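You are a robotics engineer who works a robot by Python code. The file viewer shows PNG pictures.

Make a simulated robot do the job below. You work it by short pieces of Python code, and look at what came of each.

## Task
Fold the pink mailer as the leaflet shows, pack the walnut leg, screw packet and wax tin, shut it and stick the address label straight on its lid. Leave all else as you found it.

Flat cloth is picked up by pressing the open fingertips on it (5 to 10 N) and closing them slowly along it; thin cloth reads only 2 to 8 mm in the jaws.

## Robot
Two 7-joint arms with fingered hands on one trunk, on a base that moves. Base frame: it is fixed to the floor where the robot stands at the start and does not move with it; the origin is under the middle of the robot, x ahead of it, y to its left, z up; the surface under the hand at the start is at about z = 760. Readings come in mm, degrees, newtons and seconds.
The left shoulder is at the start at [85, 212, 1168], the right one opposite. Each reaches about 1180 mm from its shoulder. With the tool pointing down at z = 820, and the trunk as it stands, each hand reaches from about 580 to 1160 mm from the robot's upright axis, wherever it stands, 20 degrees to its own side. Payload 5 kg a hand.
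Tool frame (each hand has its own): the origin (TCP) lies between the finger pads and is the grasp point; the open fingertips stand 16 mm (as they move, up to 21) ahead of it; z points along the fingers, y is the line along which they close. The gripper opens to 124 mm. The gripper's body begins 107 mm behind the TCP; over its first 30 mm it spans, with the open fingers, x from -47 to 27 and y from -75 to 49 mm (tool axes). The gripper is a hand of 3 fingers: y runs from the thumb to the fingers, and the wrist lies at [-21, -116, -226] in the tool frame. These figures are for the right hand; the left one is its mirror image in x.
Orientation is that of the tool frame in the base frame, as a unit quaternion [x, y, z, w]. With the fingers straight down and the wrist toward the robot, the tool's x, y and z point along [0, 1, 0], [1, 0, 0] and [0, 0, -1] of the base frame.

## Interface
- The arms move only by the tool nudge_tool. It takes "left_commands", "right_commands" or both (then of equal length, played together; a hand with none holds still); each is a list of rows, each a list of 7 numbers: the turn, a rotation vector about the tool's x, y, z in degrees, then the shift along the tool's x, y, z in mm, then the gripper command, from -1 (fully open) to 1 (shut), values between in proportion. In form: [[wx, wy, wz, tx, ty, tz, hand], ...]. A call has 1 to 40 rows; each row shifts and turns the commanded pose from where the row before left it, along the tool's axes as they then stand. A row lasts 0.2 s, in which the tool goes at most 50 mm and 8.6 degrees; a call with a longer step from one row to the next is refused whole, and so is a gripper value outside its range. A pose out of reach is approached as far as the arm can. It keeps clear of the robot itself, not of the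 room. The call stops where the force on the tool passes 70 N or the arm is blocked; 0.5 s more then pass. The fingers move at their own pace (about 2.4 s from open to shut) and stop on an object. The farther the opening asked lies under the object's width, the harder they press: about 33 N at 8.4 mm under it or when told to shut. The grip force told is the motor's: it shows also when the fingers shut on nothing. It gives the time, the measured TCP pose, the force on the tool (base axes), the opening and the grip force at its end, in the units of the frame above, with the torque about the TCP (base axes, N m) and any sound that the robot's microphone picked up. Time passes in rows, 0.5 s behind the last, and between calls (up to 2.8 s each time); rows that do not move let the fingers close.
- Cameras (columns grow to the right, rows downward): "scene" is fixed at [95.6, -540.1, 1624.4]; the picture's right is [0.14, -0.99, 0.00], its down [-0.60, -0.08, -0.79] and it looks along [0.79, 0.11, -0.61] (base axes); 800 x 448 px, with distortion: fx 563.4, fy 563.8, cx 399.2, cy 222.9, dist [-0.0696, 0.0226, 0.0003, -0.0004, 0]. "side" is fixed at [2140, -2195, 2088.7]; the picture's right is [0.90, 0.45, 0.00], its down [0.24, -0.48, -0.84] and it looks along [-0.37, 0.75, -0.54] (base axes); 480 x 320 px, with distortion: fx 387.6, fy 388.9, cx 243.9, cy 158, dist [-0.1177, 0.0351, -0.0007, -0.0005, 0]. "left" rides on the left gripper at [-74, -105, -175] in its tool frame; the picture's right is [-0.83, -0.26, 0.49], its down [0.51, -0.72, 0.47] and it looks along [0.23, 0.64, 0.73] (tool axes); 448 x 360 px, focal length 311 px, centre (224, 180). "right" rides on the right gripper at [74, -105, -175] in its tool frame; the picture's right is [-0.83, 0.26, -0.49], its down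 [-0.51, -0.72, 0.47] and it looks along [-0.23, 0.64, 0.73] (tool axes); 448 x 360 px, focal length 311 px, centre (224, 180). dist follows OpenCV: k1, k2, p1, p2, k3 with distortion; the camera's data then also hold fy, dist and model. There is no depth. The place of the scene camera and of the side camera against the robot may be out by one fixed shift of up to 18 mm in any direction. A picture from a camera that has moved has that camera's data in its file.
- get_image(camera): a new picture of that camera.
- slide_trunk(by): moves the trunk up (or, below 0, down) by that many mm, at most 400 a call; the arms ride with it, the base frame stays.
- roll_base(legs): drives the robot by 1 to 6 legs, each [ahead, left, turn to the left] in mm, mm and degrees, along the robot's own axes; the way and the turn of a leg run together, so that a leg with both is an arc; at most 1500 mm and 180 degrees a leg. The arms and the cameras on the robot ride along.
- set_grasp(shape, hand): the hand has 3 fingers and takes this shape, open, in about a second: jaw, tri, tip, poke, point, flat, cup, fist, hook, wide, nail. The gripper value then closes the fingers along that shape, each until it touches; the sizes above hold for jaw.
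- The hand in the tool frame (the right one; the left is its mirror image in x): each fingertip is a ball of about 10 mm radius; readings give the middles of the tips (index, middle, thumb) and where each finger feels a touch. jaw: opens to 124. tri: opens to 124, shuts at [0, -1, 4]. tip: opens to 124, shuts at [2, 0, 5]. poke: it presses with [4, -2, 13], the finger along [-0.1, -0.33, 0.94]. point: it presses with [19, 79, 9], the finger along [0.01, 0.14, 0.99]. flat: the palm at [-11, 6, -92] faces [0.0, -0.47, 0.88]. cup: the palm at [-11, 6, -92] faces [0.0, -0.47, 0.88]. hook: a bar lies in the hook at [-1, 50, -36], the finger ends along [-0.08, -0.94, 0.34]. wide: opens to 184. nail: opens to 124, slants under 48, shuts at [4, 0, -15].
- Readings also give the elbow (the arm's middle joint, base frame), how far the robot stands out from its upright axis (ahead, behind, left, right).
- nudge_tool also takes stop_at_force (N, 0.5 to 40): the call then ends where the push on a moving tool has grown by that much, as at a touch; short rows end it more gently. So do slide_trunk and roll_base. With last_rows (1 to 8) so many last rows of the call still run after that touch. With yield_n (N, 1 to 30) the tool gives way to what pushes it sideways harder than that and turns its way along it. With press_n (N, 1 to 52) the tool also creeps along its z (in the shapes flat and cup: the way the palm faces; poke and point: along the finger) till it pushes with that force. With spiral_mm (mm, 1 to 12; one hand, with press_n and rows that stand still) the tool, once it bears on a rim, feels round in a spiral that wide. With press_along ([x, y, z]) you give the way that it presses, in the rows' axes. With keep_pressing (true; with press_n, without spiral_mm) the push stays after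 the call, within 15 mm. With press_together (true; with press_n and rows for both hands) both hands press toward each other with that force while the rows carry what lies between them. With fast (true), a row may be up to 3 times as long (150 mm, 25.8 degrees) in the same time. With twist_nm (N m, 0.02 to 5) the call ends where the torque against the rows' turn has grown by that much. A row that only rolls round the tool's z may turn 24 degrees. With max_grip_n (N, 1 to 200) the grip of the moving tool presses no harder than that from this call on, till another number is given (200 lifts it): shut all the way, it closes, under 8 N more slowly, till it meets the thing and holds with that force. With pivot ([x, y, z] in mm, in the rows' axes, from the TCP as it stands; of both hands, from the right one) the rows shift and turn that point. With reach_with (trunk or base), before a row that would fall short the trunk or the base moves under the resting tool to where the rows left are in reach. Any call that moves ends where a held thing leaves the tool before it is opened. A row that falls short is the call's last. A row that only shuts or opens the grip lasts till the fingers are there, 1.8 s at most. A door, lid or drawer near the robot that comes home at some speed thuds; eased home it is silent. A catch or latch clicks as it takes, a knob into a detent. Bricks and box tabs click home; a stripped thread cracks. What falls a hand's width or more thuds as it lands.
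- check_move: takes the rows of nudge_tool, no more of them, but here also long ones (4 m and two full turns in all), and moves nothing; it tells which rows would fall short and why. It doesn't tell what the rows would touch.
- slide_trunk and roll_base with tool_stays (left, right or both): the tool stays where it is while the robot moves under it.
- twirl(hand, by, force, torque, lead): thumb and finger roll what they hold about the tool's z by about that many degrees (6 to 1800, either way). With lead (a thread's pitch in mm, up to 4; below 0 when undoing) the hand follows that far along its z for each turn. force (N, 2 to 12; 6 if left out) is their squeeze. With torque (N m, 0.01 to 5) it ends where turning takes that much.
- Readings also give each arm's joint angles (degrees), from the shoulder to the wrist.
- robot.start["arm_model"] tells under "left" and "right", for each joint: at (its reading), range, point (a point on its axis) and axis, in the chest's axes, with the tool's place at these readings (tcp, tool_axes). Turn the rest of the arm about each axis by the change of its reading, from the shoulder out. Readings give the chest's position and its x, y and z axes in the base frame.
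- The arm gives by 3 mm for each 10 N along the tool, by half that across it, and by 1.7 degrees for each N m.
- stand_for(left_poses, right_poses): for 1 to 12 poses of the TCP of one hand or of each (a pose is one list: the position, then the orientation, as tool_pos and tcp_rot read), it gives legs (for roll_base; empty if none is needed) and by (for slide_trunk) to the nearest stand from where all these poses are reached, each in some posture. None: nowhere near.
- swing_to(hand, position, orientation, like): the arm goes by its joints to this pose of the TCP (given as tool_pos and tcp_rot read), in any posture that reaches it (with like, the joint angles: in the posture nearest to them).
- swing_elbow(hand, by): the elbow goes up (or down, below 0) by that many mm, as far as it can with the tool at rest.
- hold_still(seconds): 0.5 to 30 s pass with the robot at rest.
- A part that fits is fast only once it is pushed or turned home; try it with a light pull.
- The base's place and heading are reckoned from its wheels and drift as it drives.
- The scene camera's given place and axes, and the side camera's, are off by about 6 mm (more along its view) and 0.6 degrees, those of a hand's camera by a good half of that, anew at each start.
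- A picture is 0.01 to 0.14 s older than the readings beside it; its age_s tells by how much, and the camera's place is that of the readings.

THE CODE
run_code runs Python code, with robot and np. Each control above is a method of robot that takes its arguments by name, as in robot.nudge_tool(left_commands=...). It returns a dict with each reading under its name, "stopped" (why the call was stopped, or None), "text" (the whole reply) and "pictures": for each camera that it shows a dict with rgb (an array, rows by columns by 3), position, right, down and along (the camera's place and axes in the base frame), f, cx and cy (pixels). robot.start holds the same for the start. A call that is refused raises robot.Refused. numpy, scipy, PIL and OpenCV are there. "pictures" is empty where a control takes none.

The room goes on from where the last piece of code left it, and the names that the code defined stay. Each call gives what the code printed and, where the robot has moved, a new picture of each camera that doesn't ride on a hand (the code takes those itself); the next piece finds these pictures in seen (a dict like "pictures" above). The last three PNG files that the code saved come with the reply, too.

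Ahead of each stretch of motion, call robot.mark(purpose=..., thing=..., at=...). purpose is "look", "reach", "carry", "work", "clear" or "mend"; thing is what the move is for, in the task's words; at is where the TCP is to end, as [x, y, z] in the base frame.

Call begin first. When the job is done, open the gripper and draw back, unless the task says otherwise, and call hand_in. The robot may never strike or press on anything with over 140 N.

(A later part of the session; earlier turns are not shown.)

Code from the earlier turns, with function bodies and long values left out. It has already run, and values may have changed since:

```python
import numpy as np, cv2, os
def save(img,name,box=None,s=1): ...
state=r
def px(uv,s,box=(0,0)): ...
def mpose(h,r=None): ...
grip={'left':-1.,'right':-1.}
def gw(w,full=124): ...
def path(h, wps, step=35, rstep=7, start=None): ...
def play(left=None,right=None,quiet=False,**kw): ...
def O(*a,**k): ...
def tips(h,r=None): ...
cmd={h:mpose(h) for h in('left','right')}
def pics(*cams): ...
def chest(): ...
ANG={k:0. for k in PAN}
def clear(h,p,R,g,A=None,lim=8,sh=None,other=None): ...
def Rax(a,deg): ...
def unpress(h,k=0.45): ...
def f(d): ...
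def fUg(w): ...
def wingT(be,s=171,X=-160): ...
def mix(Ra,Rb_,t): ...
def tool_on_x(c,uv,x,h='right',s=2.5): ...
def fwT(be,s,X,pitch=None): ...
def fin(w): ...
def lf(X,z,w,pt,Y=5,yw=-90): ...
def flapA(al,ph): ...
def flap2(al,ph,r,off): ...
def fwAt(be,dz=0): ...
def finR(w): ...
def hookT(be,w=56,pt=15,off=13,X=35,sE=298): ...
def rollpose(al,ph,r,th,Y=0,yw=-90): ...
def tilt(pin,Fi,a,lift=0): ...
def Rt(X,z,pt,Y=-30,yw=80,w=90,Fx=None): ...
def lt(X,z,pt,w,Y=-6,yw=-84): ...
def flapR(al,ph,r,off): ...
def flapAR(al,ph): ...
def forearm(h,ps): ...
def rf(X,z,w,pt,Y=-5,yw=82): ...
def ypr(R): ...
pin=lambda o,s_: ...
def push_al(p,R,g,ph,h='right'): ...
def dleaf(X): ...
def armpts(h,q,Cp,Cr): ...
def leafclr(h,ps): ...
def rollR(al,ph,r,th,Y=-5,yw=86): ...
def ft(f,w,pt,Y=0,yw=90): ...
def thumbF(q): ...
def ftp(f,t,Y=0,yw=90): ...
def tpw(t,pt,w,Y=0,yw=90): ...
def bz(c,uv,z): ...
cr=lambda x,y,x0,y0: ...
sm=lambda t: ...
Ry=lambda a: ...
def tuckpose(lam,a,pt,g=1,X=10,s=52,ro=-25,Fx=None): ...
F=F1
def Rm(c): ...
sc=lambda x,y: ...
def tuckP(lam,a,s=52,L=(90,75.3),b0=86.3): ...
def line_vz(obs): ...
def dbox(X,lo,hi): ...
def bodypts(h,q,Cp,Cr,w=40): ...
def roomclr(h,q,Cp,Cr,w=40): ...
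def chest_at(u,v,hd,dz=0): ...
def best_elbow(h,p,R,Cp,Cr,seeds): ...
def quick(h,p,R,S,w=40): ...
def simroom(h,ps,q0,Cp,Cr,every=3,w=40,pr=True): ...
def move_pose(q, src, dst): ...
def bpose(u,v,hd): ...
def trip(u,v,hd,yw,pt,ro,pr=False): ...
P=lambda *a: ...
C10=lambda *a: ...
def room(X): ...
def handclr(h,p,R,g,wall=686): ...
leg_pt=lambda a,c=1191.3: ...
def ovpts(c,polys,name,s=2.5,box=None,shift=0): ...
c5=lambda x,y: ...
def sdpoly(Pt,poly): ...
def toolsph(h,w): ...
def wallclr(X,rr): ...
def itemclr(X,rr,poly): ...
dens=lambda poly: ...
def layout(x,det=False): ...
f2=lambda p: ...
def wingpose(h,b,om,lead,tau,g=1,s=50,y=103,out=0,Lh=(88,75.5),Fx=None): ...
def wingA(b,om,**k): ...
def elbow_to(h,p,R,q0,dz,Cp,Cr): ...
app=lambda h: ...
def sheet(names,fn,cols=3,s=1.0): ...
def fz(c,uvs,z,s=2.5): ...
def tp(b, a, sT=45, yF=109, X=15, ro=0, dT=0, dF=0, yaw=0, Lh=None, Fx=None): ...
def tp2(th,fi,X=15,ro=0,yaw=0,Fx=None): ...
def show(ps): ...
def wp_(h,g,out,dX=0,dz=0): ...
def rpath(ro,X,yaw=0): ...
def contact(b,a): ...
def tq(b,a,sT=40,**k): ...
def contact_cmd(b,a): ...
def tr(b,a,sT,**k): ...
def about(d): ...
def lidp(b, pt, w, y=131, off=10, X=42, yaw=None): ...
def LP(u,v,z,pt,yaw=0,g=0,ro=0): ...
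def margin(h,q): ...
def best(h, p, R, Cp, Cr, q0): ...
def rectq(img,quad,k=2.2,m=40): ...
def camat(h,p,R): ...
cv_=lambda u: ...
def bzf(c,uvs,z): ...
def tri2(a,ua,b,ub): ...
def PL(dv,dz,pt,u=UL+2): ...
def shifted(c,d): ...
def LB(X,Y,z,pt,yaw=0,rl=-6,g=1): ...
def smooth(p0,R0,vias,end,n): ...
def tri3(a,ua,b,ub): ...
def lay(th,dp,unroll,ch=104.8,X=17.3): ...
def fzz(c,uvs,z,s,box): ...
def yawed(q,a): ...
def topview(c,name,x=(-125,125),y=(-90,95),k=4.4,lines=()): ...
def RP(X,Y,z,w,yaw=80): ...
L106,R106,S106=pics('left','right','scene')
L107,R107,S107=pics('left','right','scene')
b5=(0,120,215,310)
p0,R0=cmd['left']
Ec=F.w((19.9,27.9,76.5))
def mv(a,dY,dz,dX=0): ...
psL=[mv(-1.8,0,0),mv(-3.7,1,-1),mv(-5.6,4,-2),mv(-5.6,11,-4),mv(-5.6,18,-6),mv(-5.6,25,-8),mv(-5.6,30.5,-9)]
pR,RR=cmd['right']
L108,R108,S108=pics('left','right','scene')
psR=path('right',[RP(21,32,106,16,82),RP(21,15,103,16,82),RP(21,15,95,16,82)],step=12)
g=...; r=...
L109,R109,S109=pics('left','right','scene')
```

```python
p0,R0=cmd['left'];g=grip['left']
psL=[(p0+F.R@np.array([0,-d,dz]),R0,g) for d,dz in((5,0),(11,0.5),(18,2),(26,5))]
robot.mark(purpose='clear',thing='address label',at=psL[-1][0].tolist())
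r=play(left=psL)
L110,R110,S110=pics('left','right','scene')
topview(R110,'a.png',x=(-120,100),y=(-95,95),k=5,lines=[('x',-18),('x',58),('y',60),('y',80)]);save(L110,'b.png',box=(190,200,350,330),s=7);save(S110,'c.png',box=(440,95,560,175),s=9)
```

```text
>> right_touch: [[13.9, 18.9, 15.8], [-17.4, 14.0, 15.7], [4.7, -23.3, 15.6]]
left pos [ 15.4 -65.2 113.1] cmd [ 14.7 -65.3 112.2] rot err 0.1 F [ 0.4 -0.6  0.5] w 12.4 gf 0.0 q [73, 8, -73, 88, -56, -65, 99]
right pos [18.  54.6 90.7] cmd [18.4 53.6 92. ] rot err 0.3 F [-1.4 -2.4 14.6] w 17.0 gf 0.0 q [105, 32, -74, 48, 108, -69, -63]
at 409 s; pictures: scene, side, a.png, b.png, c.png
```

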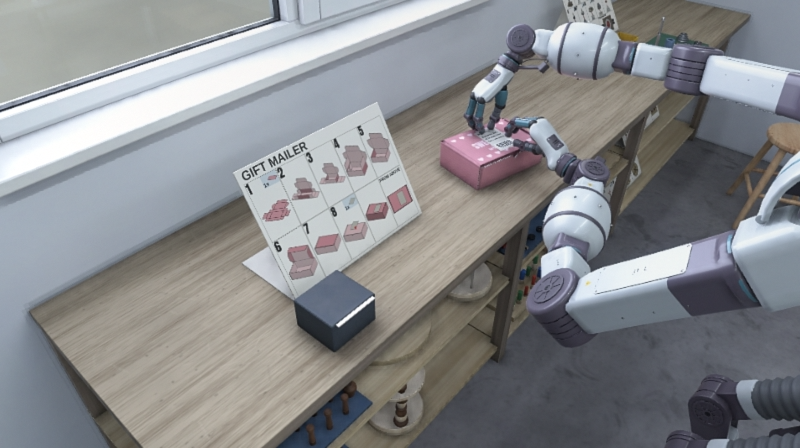

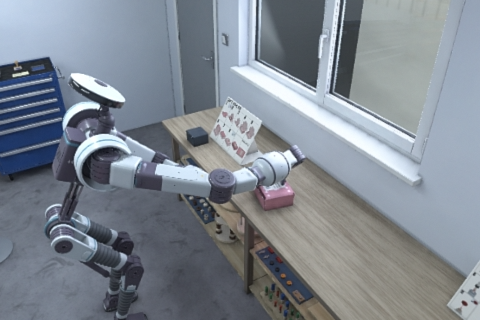

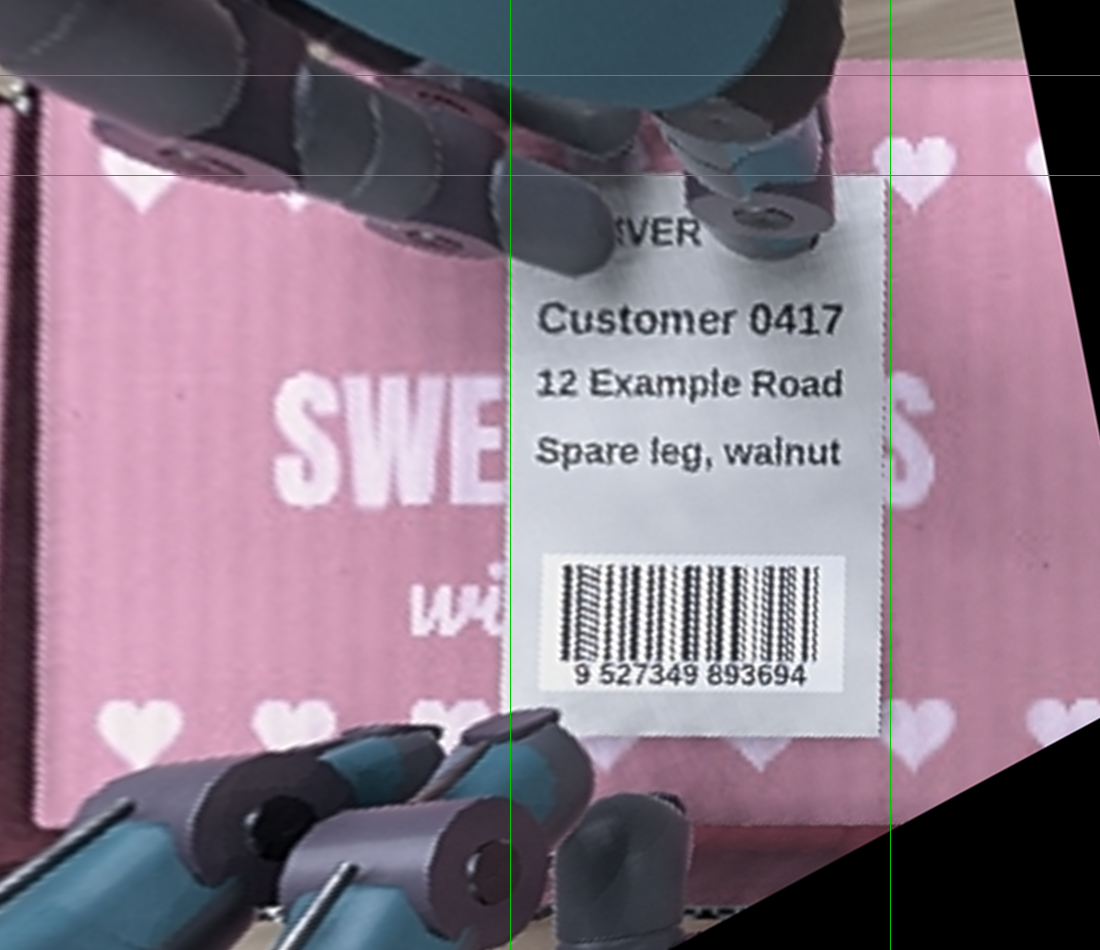

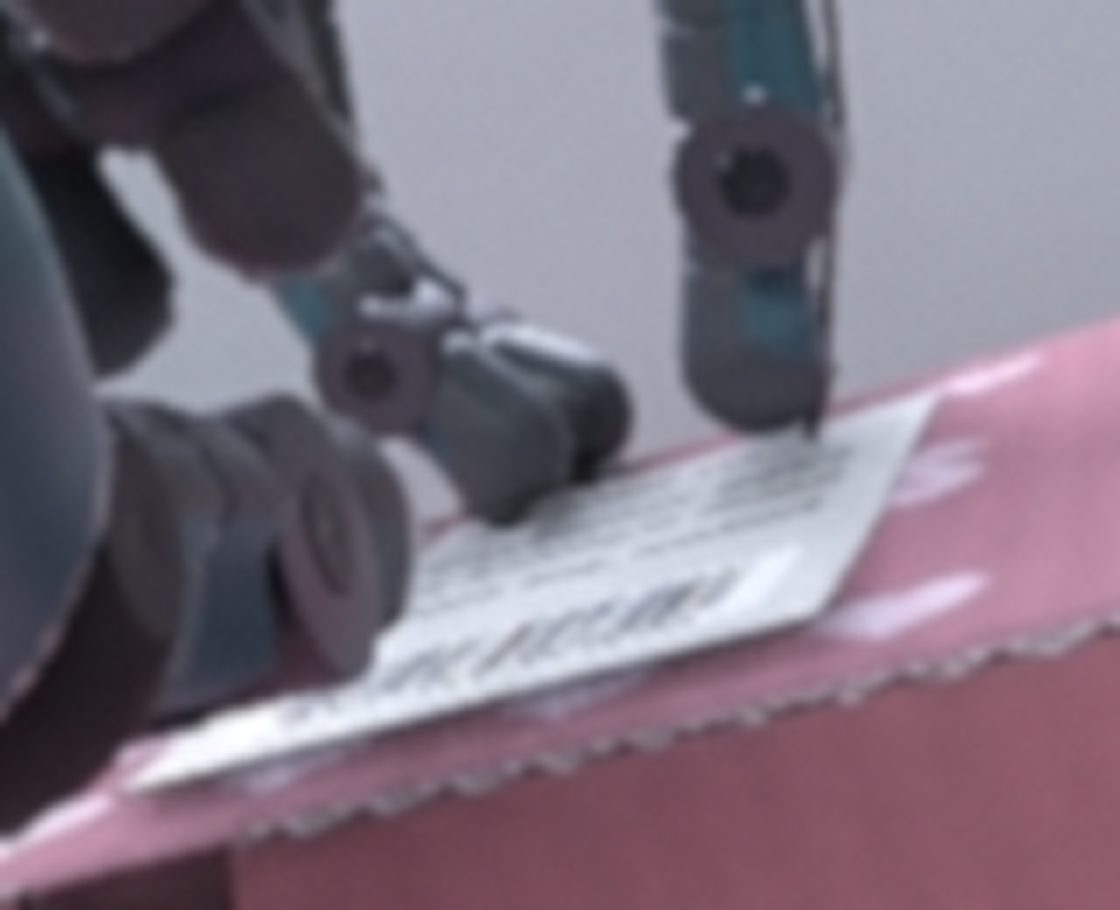

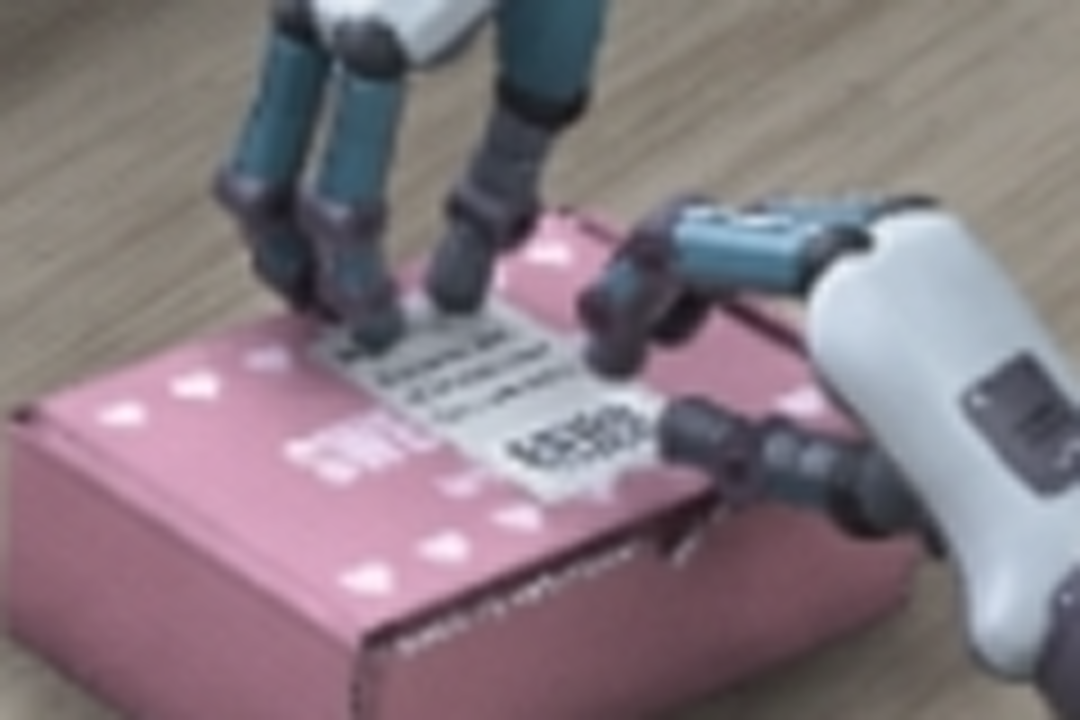

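```python
p0,R0=cmd['left']
endL=(F.w((-45,-175,165)),O(0,55),gw(90))
psL=path('left',[(p0+F.R@np.array([-8,-35,14.]),R0,gw(20)),endL],step=30)
print(simroom('left',psL,state['left_joint angles'],*chest(),pr=False),[clear('left',p,R,g,ANG,10) for p,R,g in psL])
robot.mark(purpose='clear',thing='address label',at=endL[0].tolist())
r=play(left=psL)
unpress('right');print(F.l(cmd['right'][0]))
pR,RR=cmd['right'];g=grip['right']
psR=[(pR+np.array([0,0,7.]),RR,g),(pR+F.R@np.array([0,-6,14.]),RR,gw(9)),RP(19,32,100,9,82),RP(19,16,98,9,82),RP(19,12,93,9,82)]
robot.mark(purpose='work',thing='address label',at=F.w((19,-42,88)).tolist())
if not r.get('stopped'): r=play(right=psR,max_grip_n=12)
if not r.get('stopped'):
    p,R=cmd['right'];g=grip['right']
    ps=[(p,R,g)]*3+[(p+F.R@np.array([0,-6.*k,0]),R,g) for k in range(1,10)]
    r=play(right=ps,press_n=15,keep_pressing=True)
print(tips('right').round(1))
L111,R111,S111=pics('left','right','scene')
topview(R111,'a.png',x=(-120,100),y=(-95,95),k=5,lines=[('x',-18),('x',58),('y',60),('y',80)]);save(L111,'b.png',s=2.5);save(S111,'c.png',box=(440,95,560,175),s=9)
```

```text
(array([ 73.70714305,  21.27985376, -73.37309988, 115.17336595,
       -37.79449739, -71.06501852,  76.07150242]), {'leaf': 310, 'gus': 437, 'sill': 465, 'wall': 502, 'bench': 82, 'disp': 215}) [{}, {}, {}, {}, {}, {}]
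>> right_touch: [[14.1, 17.7, 15.8], [-17.0, 14.2, 16.3], [4.8, -24.2, 16.4]]
left pos [ -46.2 -175.1  164.3] cmd [ -45. -175.  165.] rot err 0.3 F [-0.1 -0.6  1. ] w 91.7 gf 0.1 q [74, 22, -73, 115, -38, -71, 76]
right pos [18.3 55.9 92. ] cmd [18.4 53.6 92. ] rot err 0.2 F [-1.4 -0.  14.4] w 18.3 gf 8.1 q [105, 32, -74, 48, 108, -69, -64]
[18.90494495 55.88577992 85.52      ]
STOPPED: stopped in row 2 (right hand): the held thing left the tool; the commanded pose is now the measured one
>> stopped in row 2 (right hand): the held thing left the tool; the commanded pose is now the measured one
left pos [ -45.3 -173.6  163.9] cmd [ -45. -175.  165.] rot err 0.3 F [-0.9 -0.4 -1. ] w 91.7 gf 0.0 q [74, 22, -73, 115, -38, -71, 76]
right pos [17.9 54.5 90.1] cmd [17.9 54.5 90.1] rot err 0.0 F [-0.1 -0.7  0.1] w 12.0 gf 11.8 q [105, 33, -74, 49, 108, -69, -63]
[[ 7.2 46.9 87.9]
 [ 9.4 72.  87.4]
 [24.3 52.3 90.1]]
at 412 s; pictures: scene, side, a.png, b.png, c.png
```

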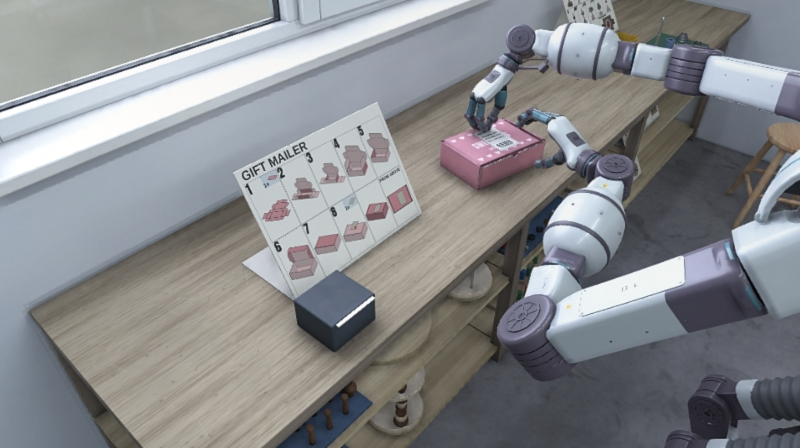

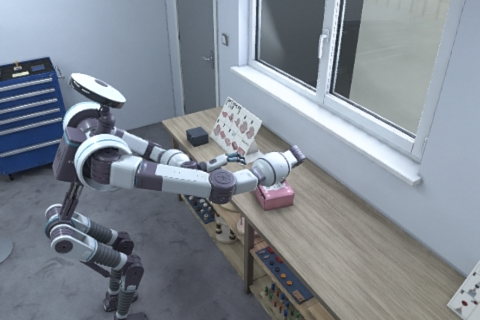

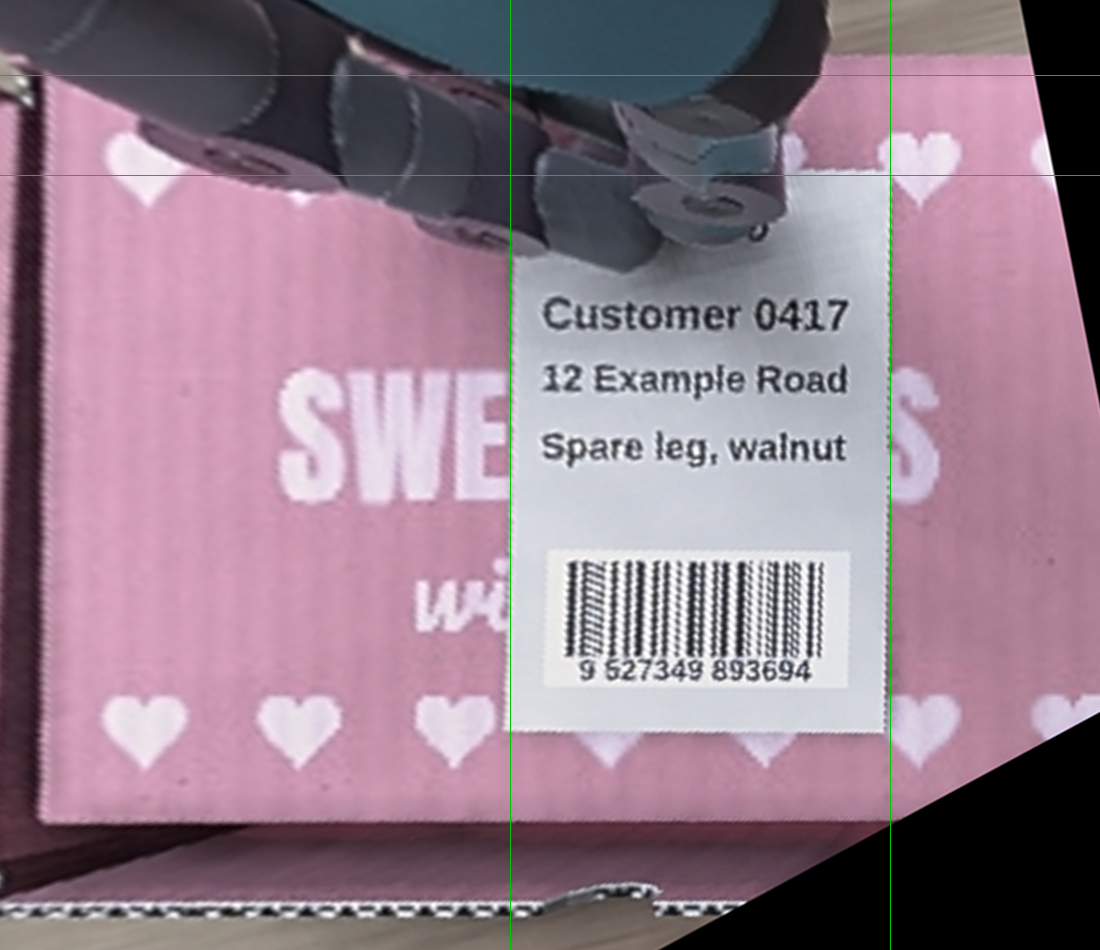

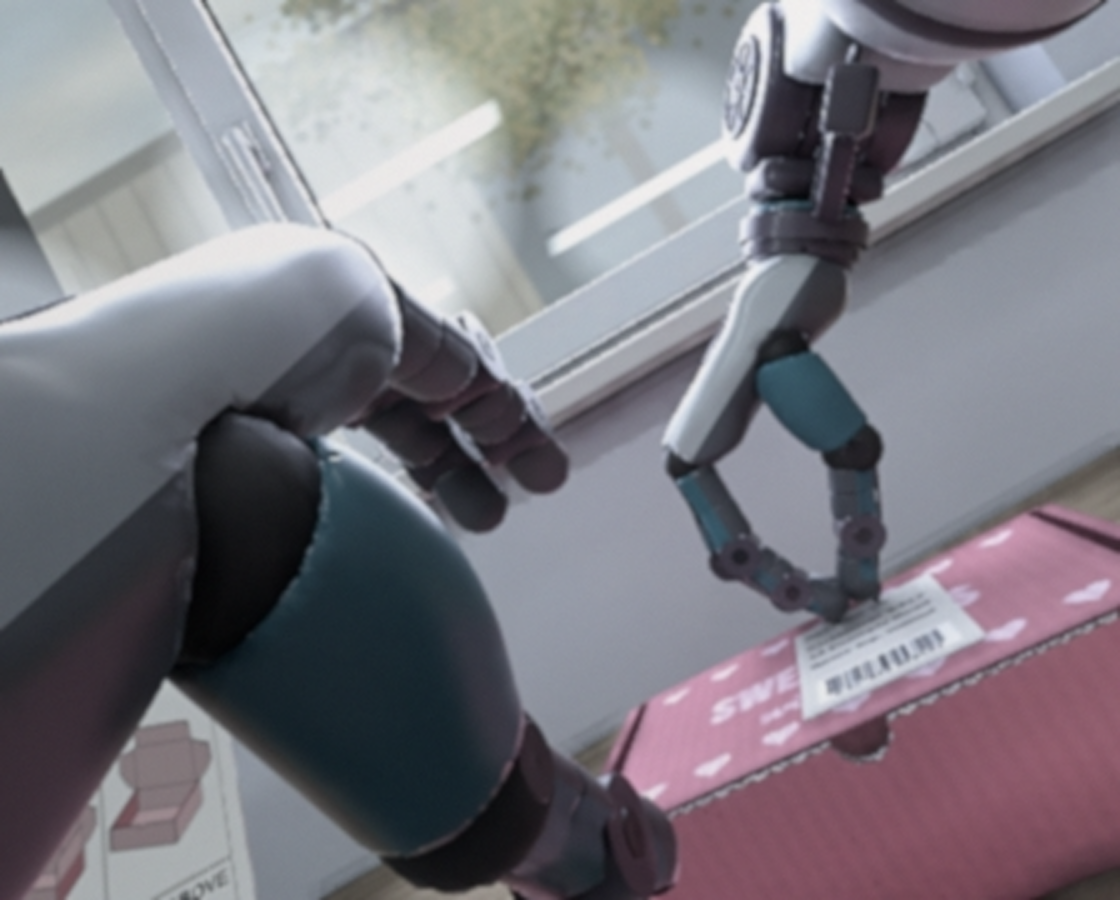

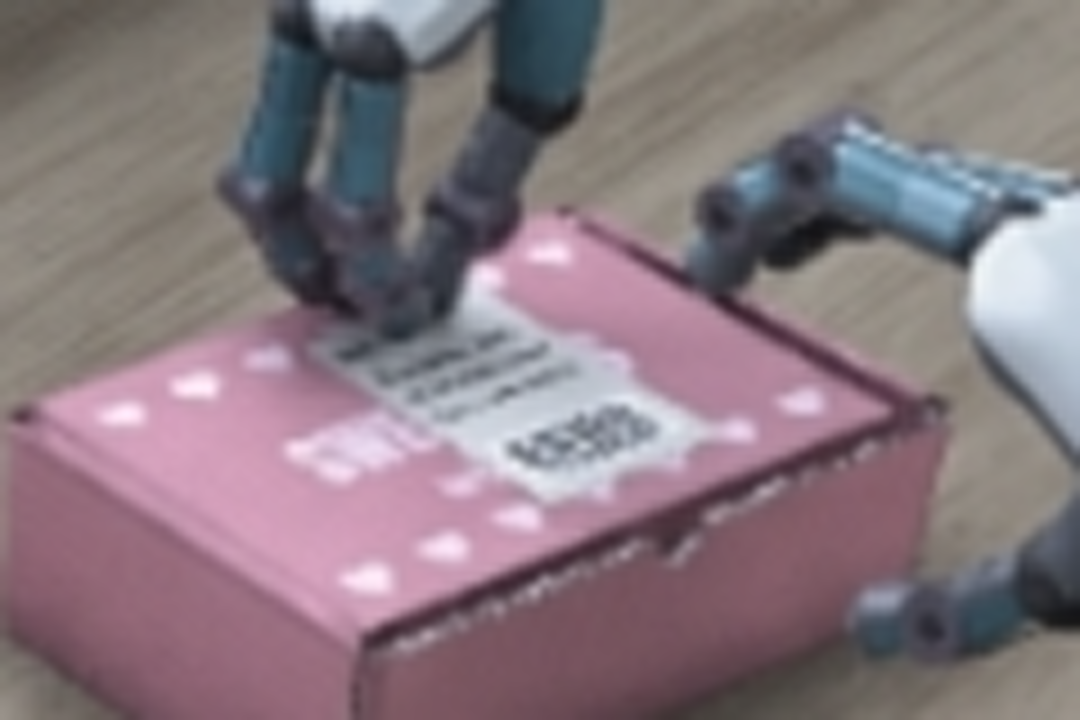

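```python
pR,RR=cmd['right']
psR=[(pR+np.array([0,0,7.]),RR,gw(16)),RP(19,42,101,16,82),RP(19,24,101,16,82),RP(19,13,97,16,82),RP(19,12,93,16,82)]
robot.mark(purpose='work',thing='address label',at=F.w((19,-42,88)).tolist())
r=play(right=psR,max_grip_n=12)
if not r.get('stopped'):
    p,R=cmd['right'];g=grip['right']
    ps=[(p,R,g)]*3+[(p+F.R@np.array([0,-6.*k,0]),R,g) for k in range(1,10)]
    r=play(right=ps,press_n=15)
print(tips('right').round(1))
L112,R112,S112=pics('left','right','scene')
topview(R112,'a.png',x=(-120,100),y=(-95,95),k=5,lines=[('x',-18),('x',58),('y',60),('y',80)]);save(L112,'b.png',box=(240,190,448,340),s=5);save(S112,'c.png',box=(440,95,560,175),s=9)
```

```text
left pos [ -45.2 -173.8  163.8] cmd [ -45. -175.  165.] rot err 0.3 F [-0.5 -0.5  0. ] w 91.7 gf 0.0 q [74, 22, -73, 115, -38, -71, 76]
right pos [19.7 12.4 92.7] cmd [19. 12. 93.] rot err 0.2 F [ 1.   0.  -0.5] w 16.8 gf 0.1 q [103, 39, -73, 62, 106, -66, -56]
>> right_touch: [[13.2, 19.2, 15.8], [-17.0, 14.6, 14.8], [4.4, -22.7, 15.9]]
left pos [ -46.4 -173.9  163.9] cmd [ -45. -175.  165.] rot err 0.3 F [-0.6  0.3 -0.1] w 91.7 gf 0.1 q [74, 22, -73, 115, -38, -71, 76]
right pos [ 18.5 -39.8  88.9] cmd [ 18.5 -39.8  88.9] rot err 0.0 F [-0.9  3.7 15.3] w 17.3 gf 0.1 q [100, 44, -72, 74, 103, -63, -50]
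[[ -0.  -45.4  83.3]
 [  2.6 -21.5  83.6]
 [ 36.5 -42.4  85.9]]
at 417 s; pictures: scene, side, a.png, b.png, c.png
```

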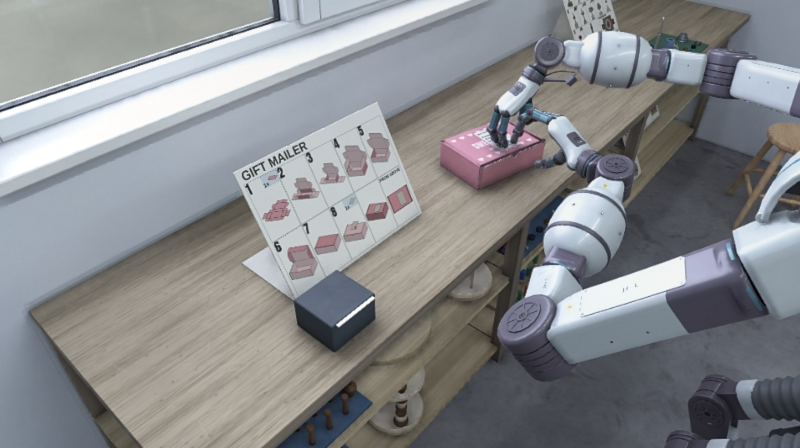

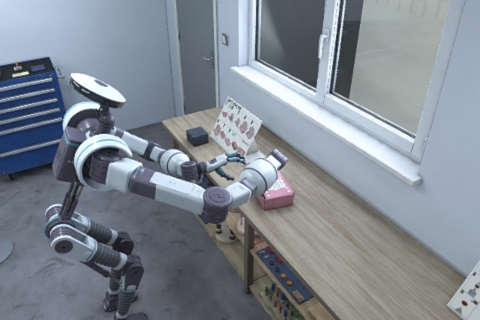

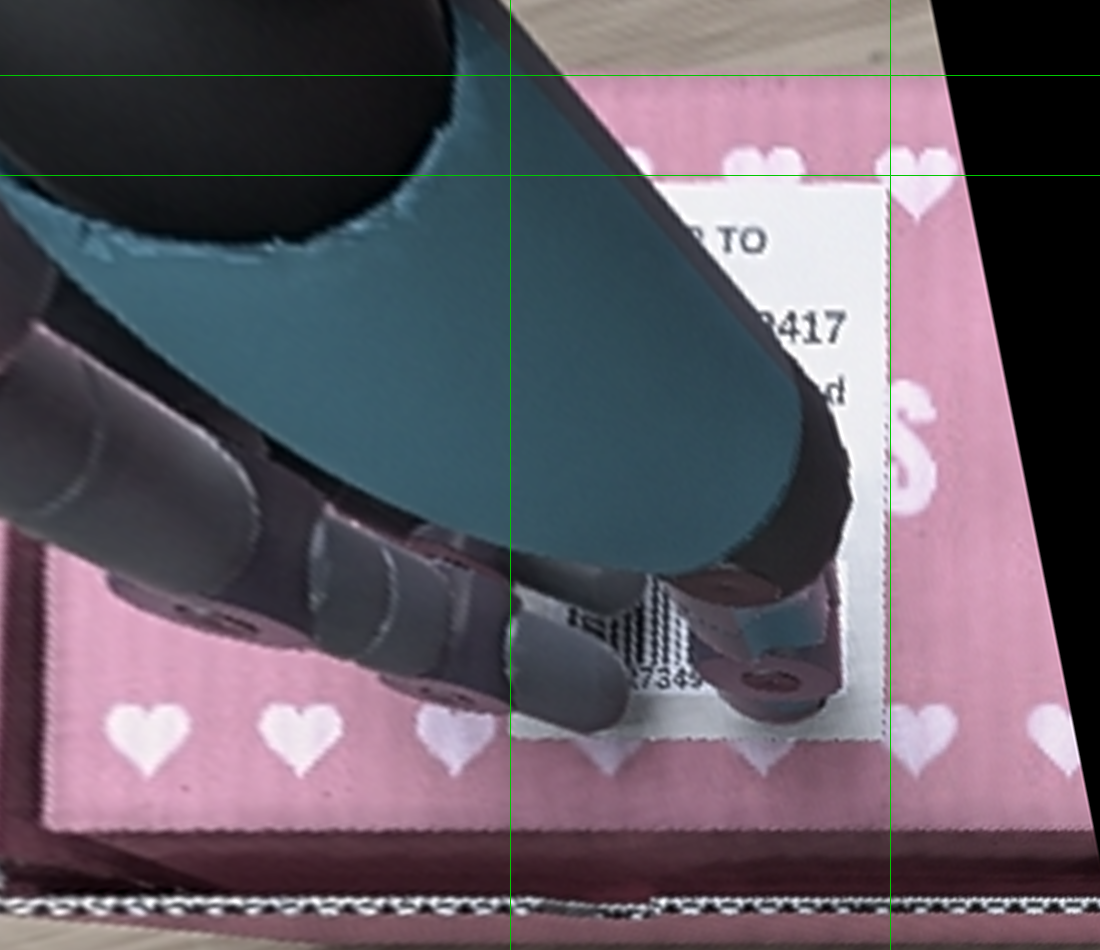

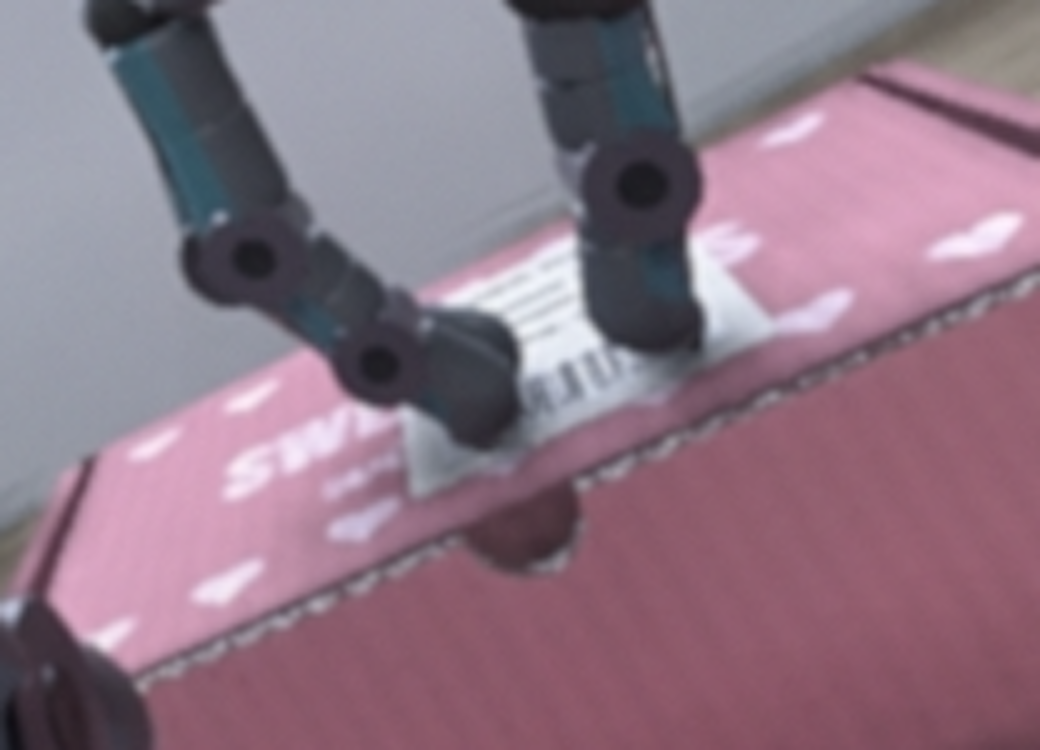

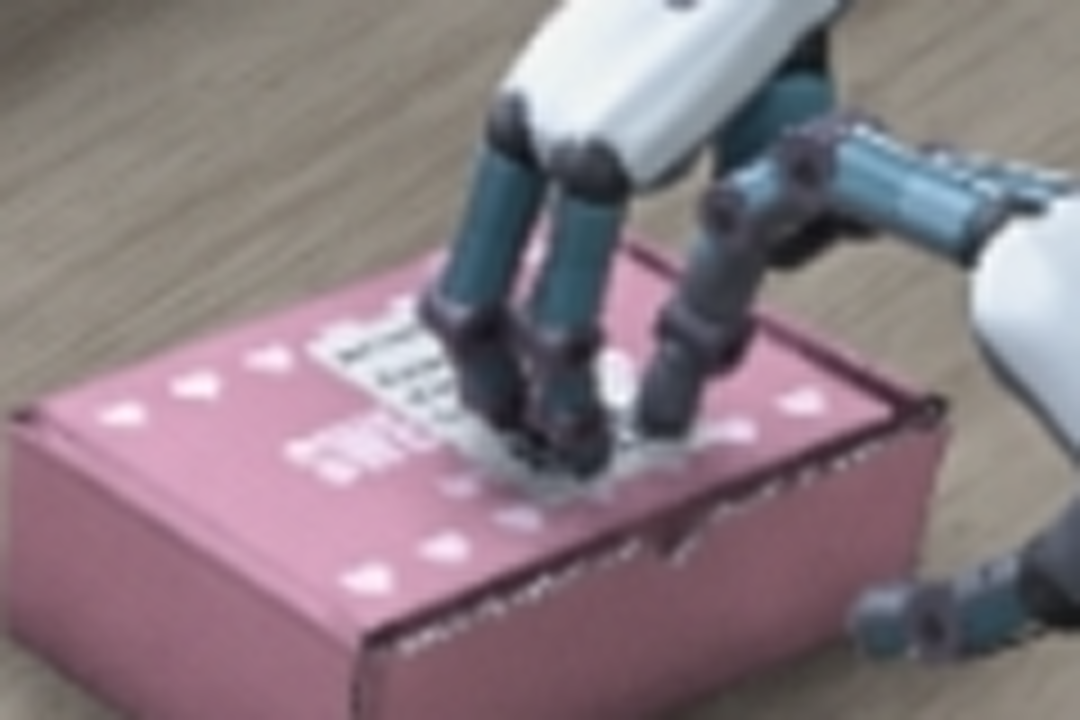

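```python
p,R=cmd['right']
p=p+F.R@np.array([-0.7,0,0])
ps=[(p,R,gw(28)),(p,R,gw(40)),(p,R,gw(40))]+[(p+F.R@np.array([0,8.*k,0.22*k]),R,gw(40)) for k in range(1,13)]
robot.mark(purpose='work',thing='address label',at=ps[-1][0].tolist())
r=play(right=ps,press_n=13)
print(tips('right').round(1))
L113,R113,S113=pics('left','right','scene')
topview(R113,'a.png',x=(-120,100),y=(-95,95),k=5,lines=[('x',-18),('x',58),('y',60),('y',80)]);save(L113,'b.png',box=(240,190,448,340),s=5);save(S113,'c.png',box=(440,95,560,175),s=9)
```

```text
>> right_touch: [[13.0, 28.1, 16.1], [-20.8, 25.4, 14.8], [7.7, -33.1, 16.0]]
left pos [ -44.7 -174.8  165.2] cmd [ -45. -175.  165.] rot err 0.4 F [ 0.1 -0.1  0.5] w 91.7 gf 0.0 q [74, 22, -73, 115, -38, -71, 76]
right pos [17.5 52.5 90.1] cmd [17.5 52.5 90.1] rot err 0.0 F [ 0.6 -5.1 12.7] w 39.9 gf 0.5 q [103, 32, -69, 48, 104, -71, -63]
[[-11.7  48.6  86.5]
 [ -8.2  71.2  85.6]
 [ 45.6  45.5  87.2]]
at 421 s; pictures: scene, side, a.png, b.png, c.png
```

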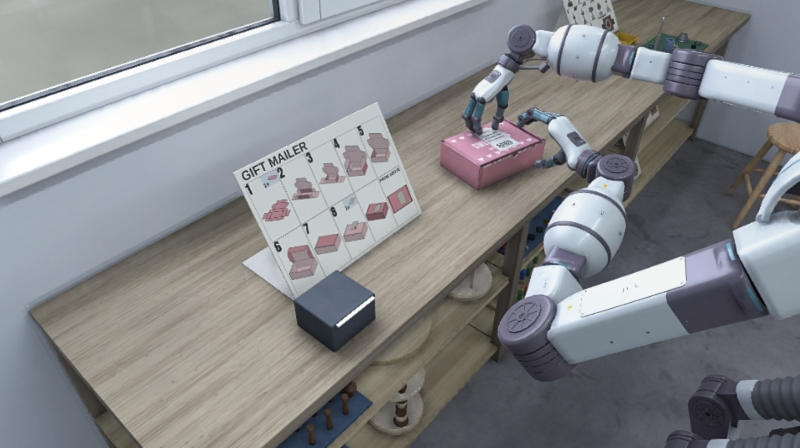

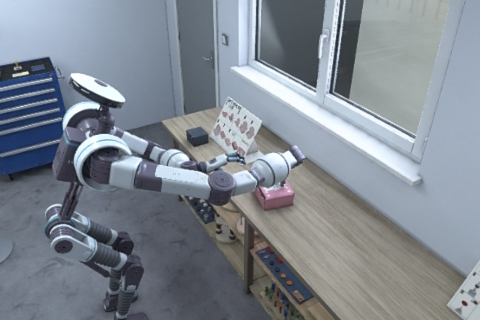

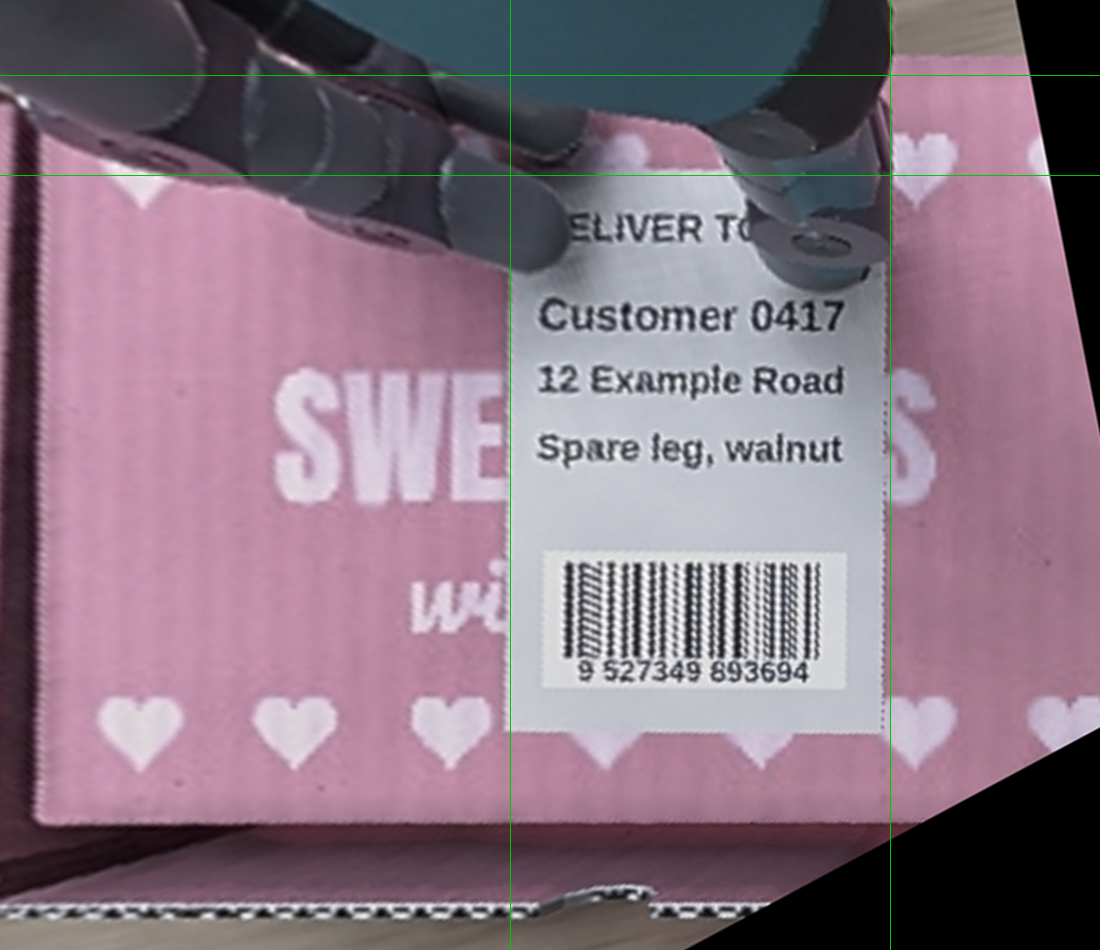

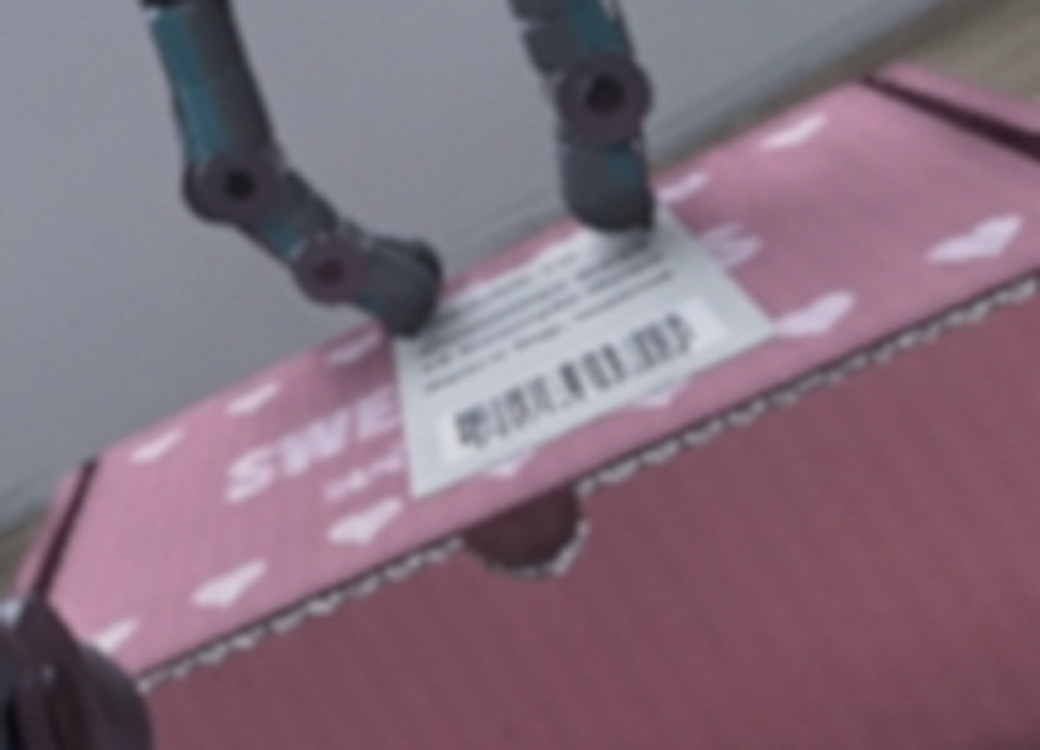

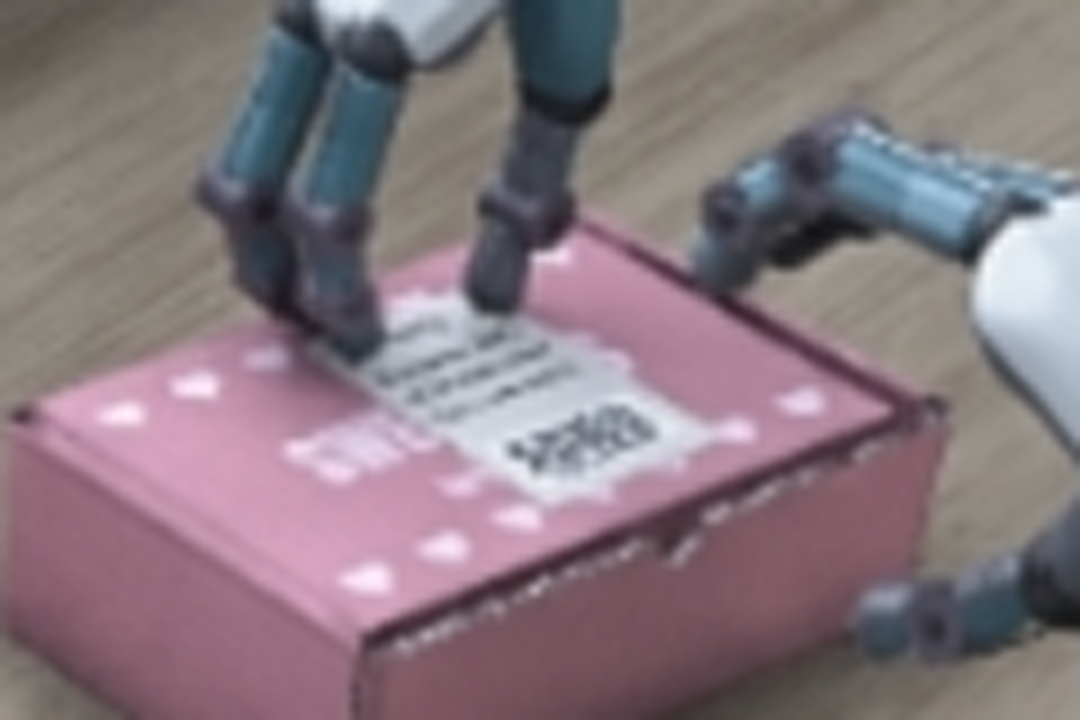

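```python
unpress('right');p,R=cmd['right']
endR=(F.w((150,10,215)),O(62,0),gw(95))
psR=[(p+np.array([0,0,8.]),R,gw(44)),(p+np.array([0,0,22.]),R,gw(60))]
psR+=path('right',[endR],step=32,start=psR[-1])
print(simroom('right',psR,state['right_joint angles'],*chest(),pr=False))
robot.mark(purpose='clear',thing='mailer',at=endR[0].tolist())
r=play(right=psR)
L114,R114,S114,D114=pics('left','right','scene','side')
topview(R114,'a.png',x=(-135,135),y=(-100,100),k=4.5,lines=[('x',-19),('x',57),('y',60),('y',-52)]);save(R114,'b.png',s=2.5);save(S114,'c.png',box=(430,105,560,200),s=9)
```

```text
(array([106.96840505,  52.74027724, -68.3997828 ,  72.68255641,
        99.96311595, -67.45240381, -35.71475989]), {'leaf': 291, 'gus': 395, 'sill': 270, 'wall': 311, 'bench': 129, 'disp': 642})
left pos [ -45.4 -174.4  164. ] cmd [ -45. -175.  165.] rot err 0.3 F [0.4 0.1 0.5] w 91.7 gf 0.0 q [74, 22, -73, 115, -38, -71, 76]
right pos [149.7   9.1 213.5] cmd [150.  10. 215.] rot err 0.4 F [-0.4  1.5 -0.3] w 92.6 gf 0.2 q [107, 53, -68, 73, 100, -67, -36]
at 423 s; pictures: scene, side, a.png, b.png, c.png
```

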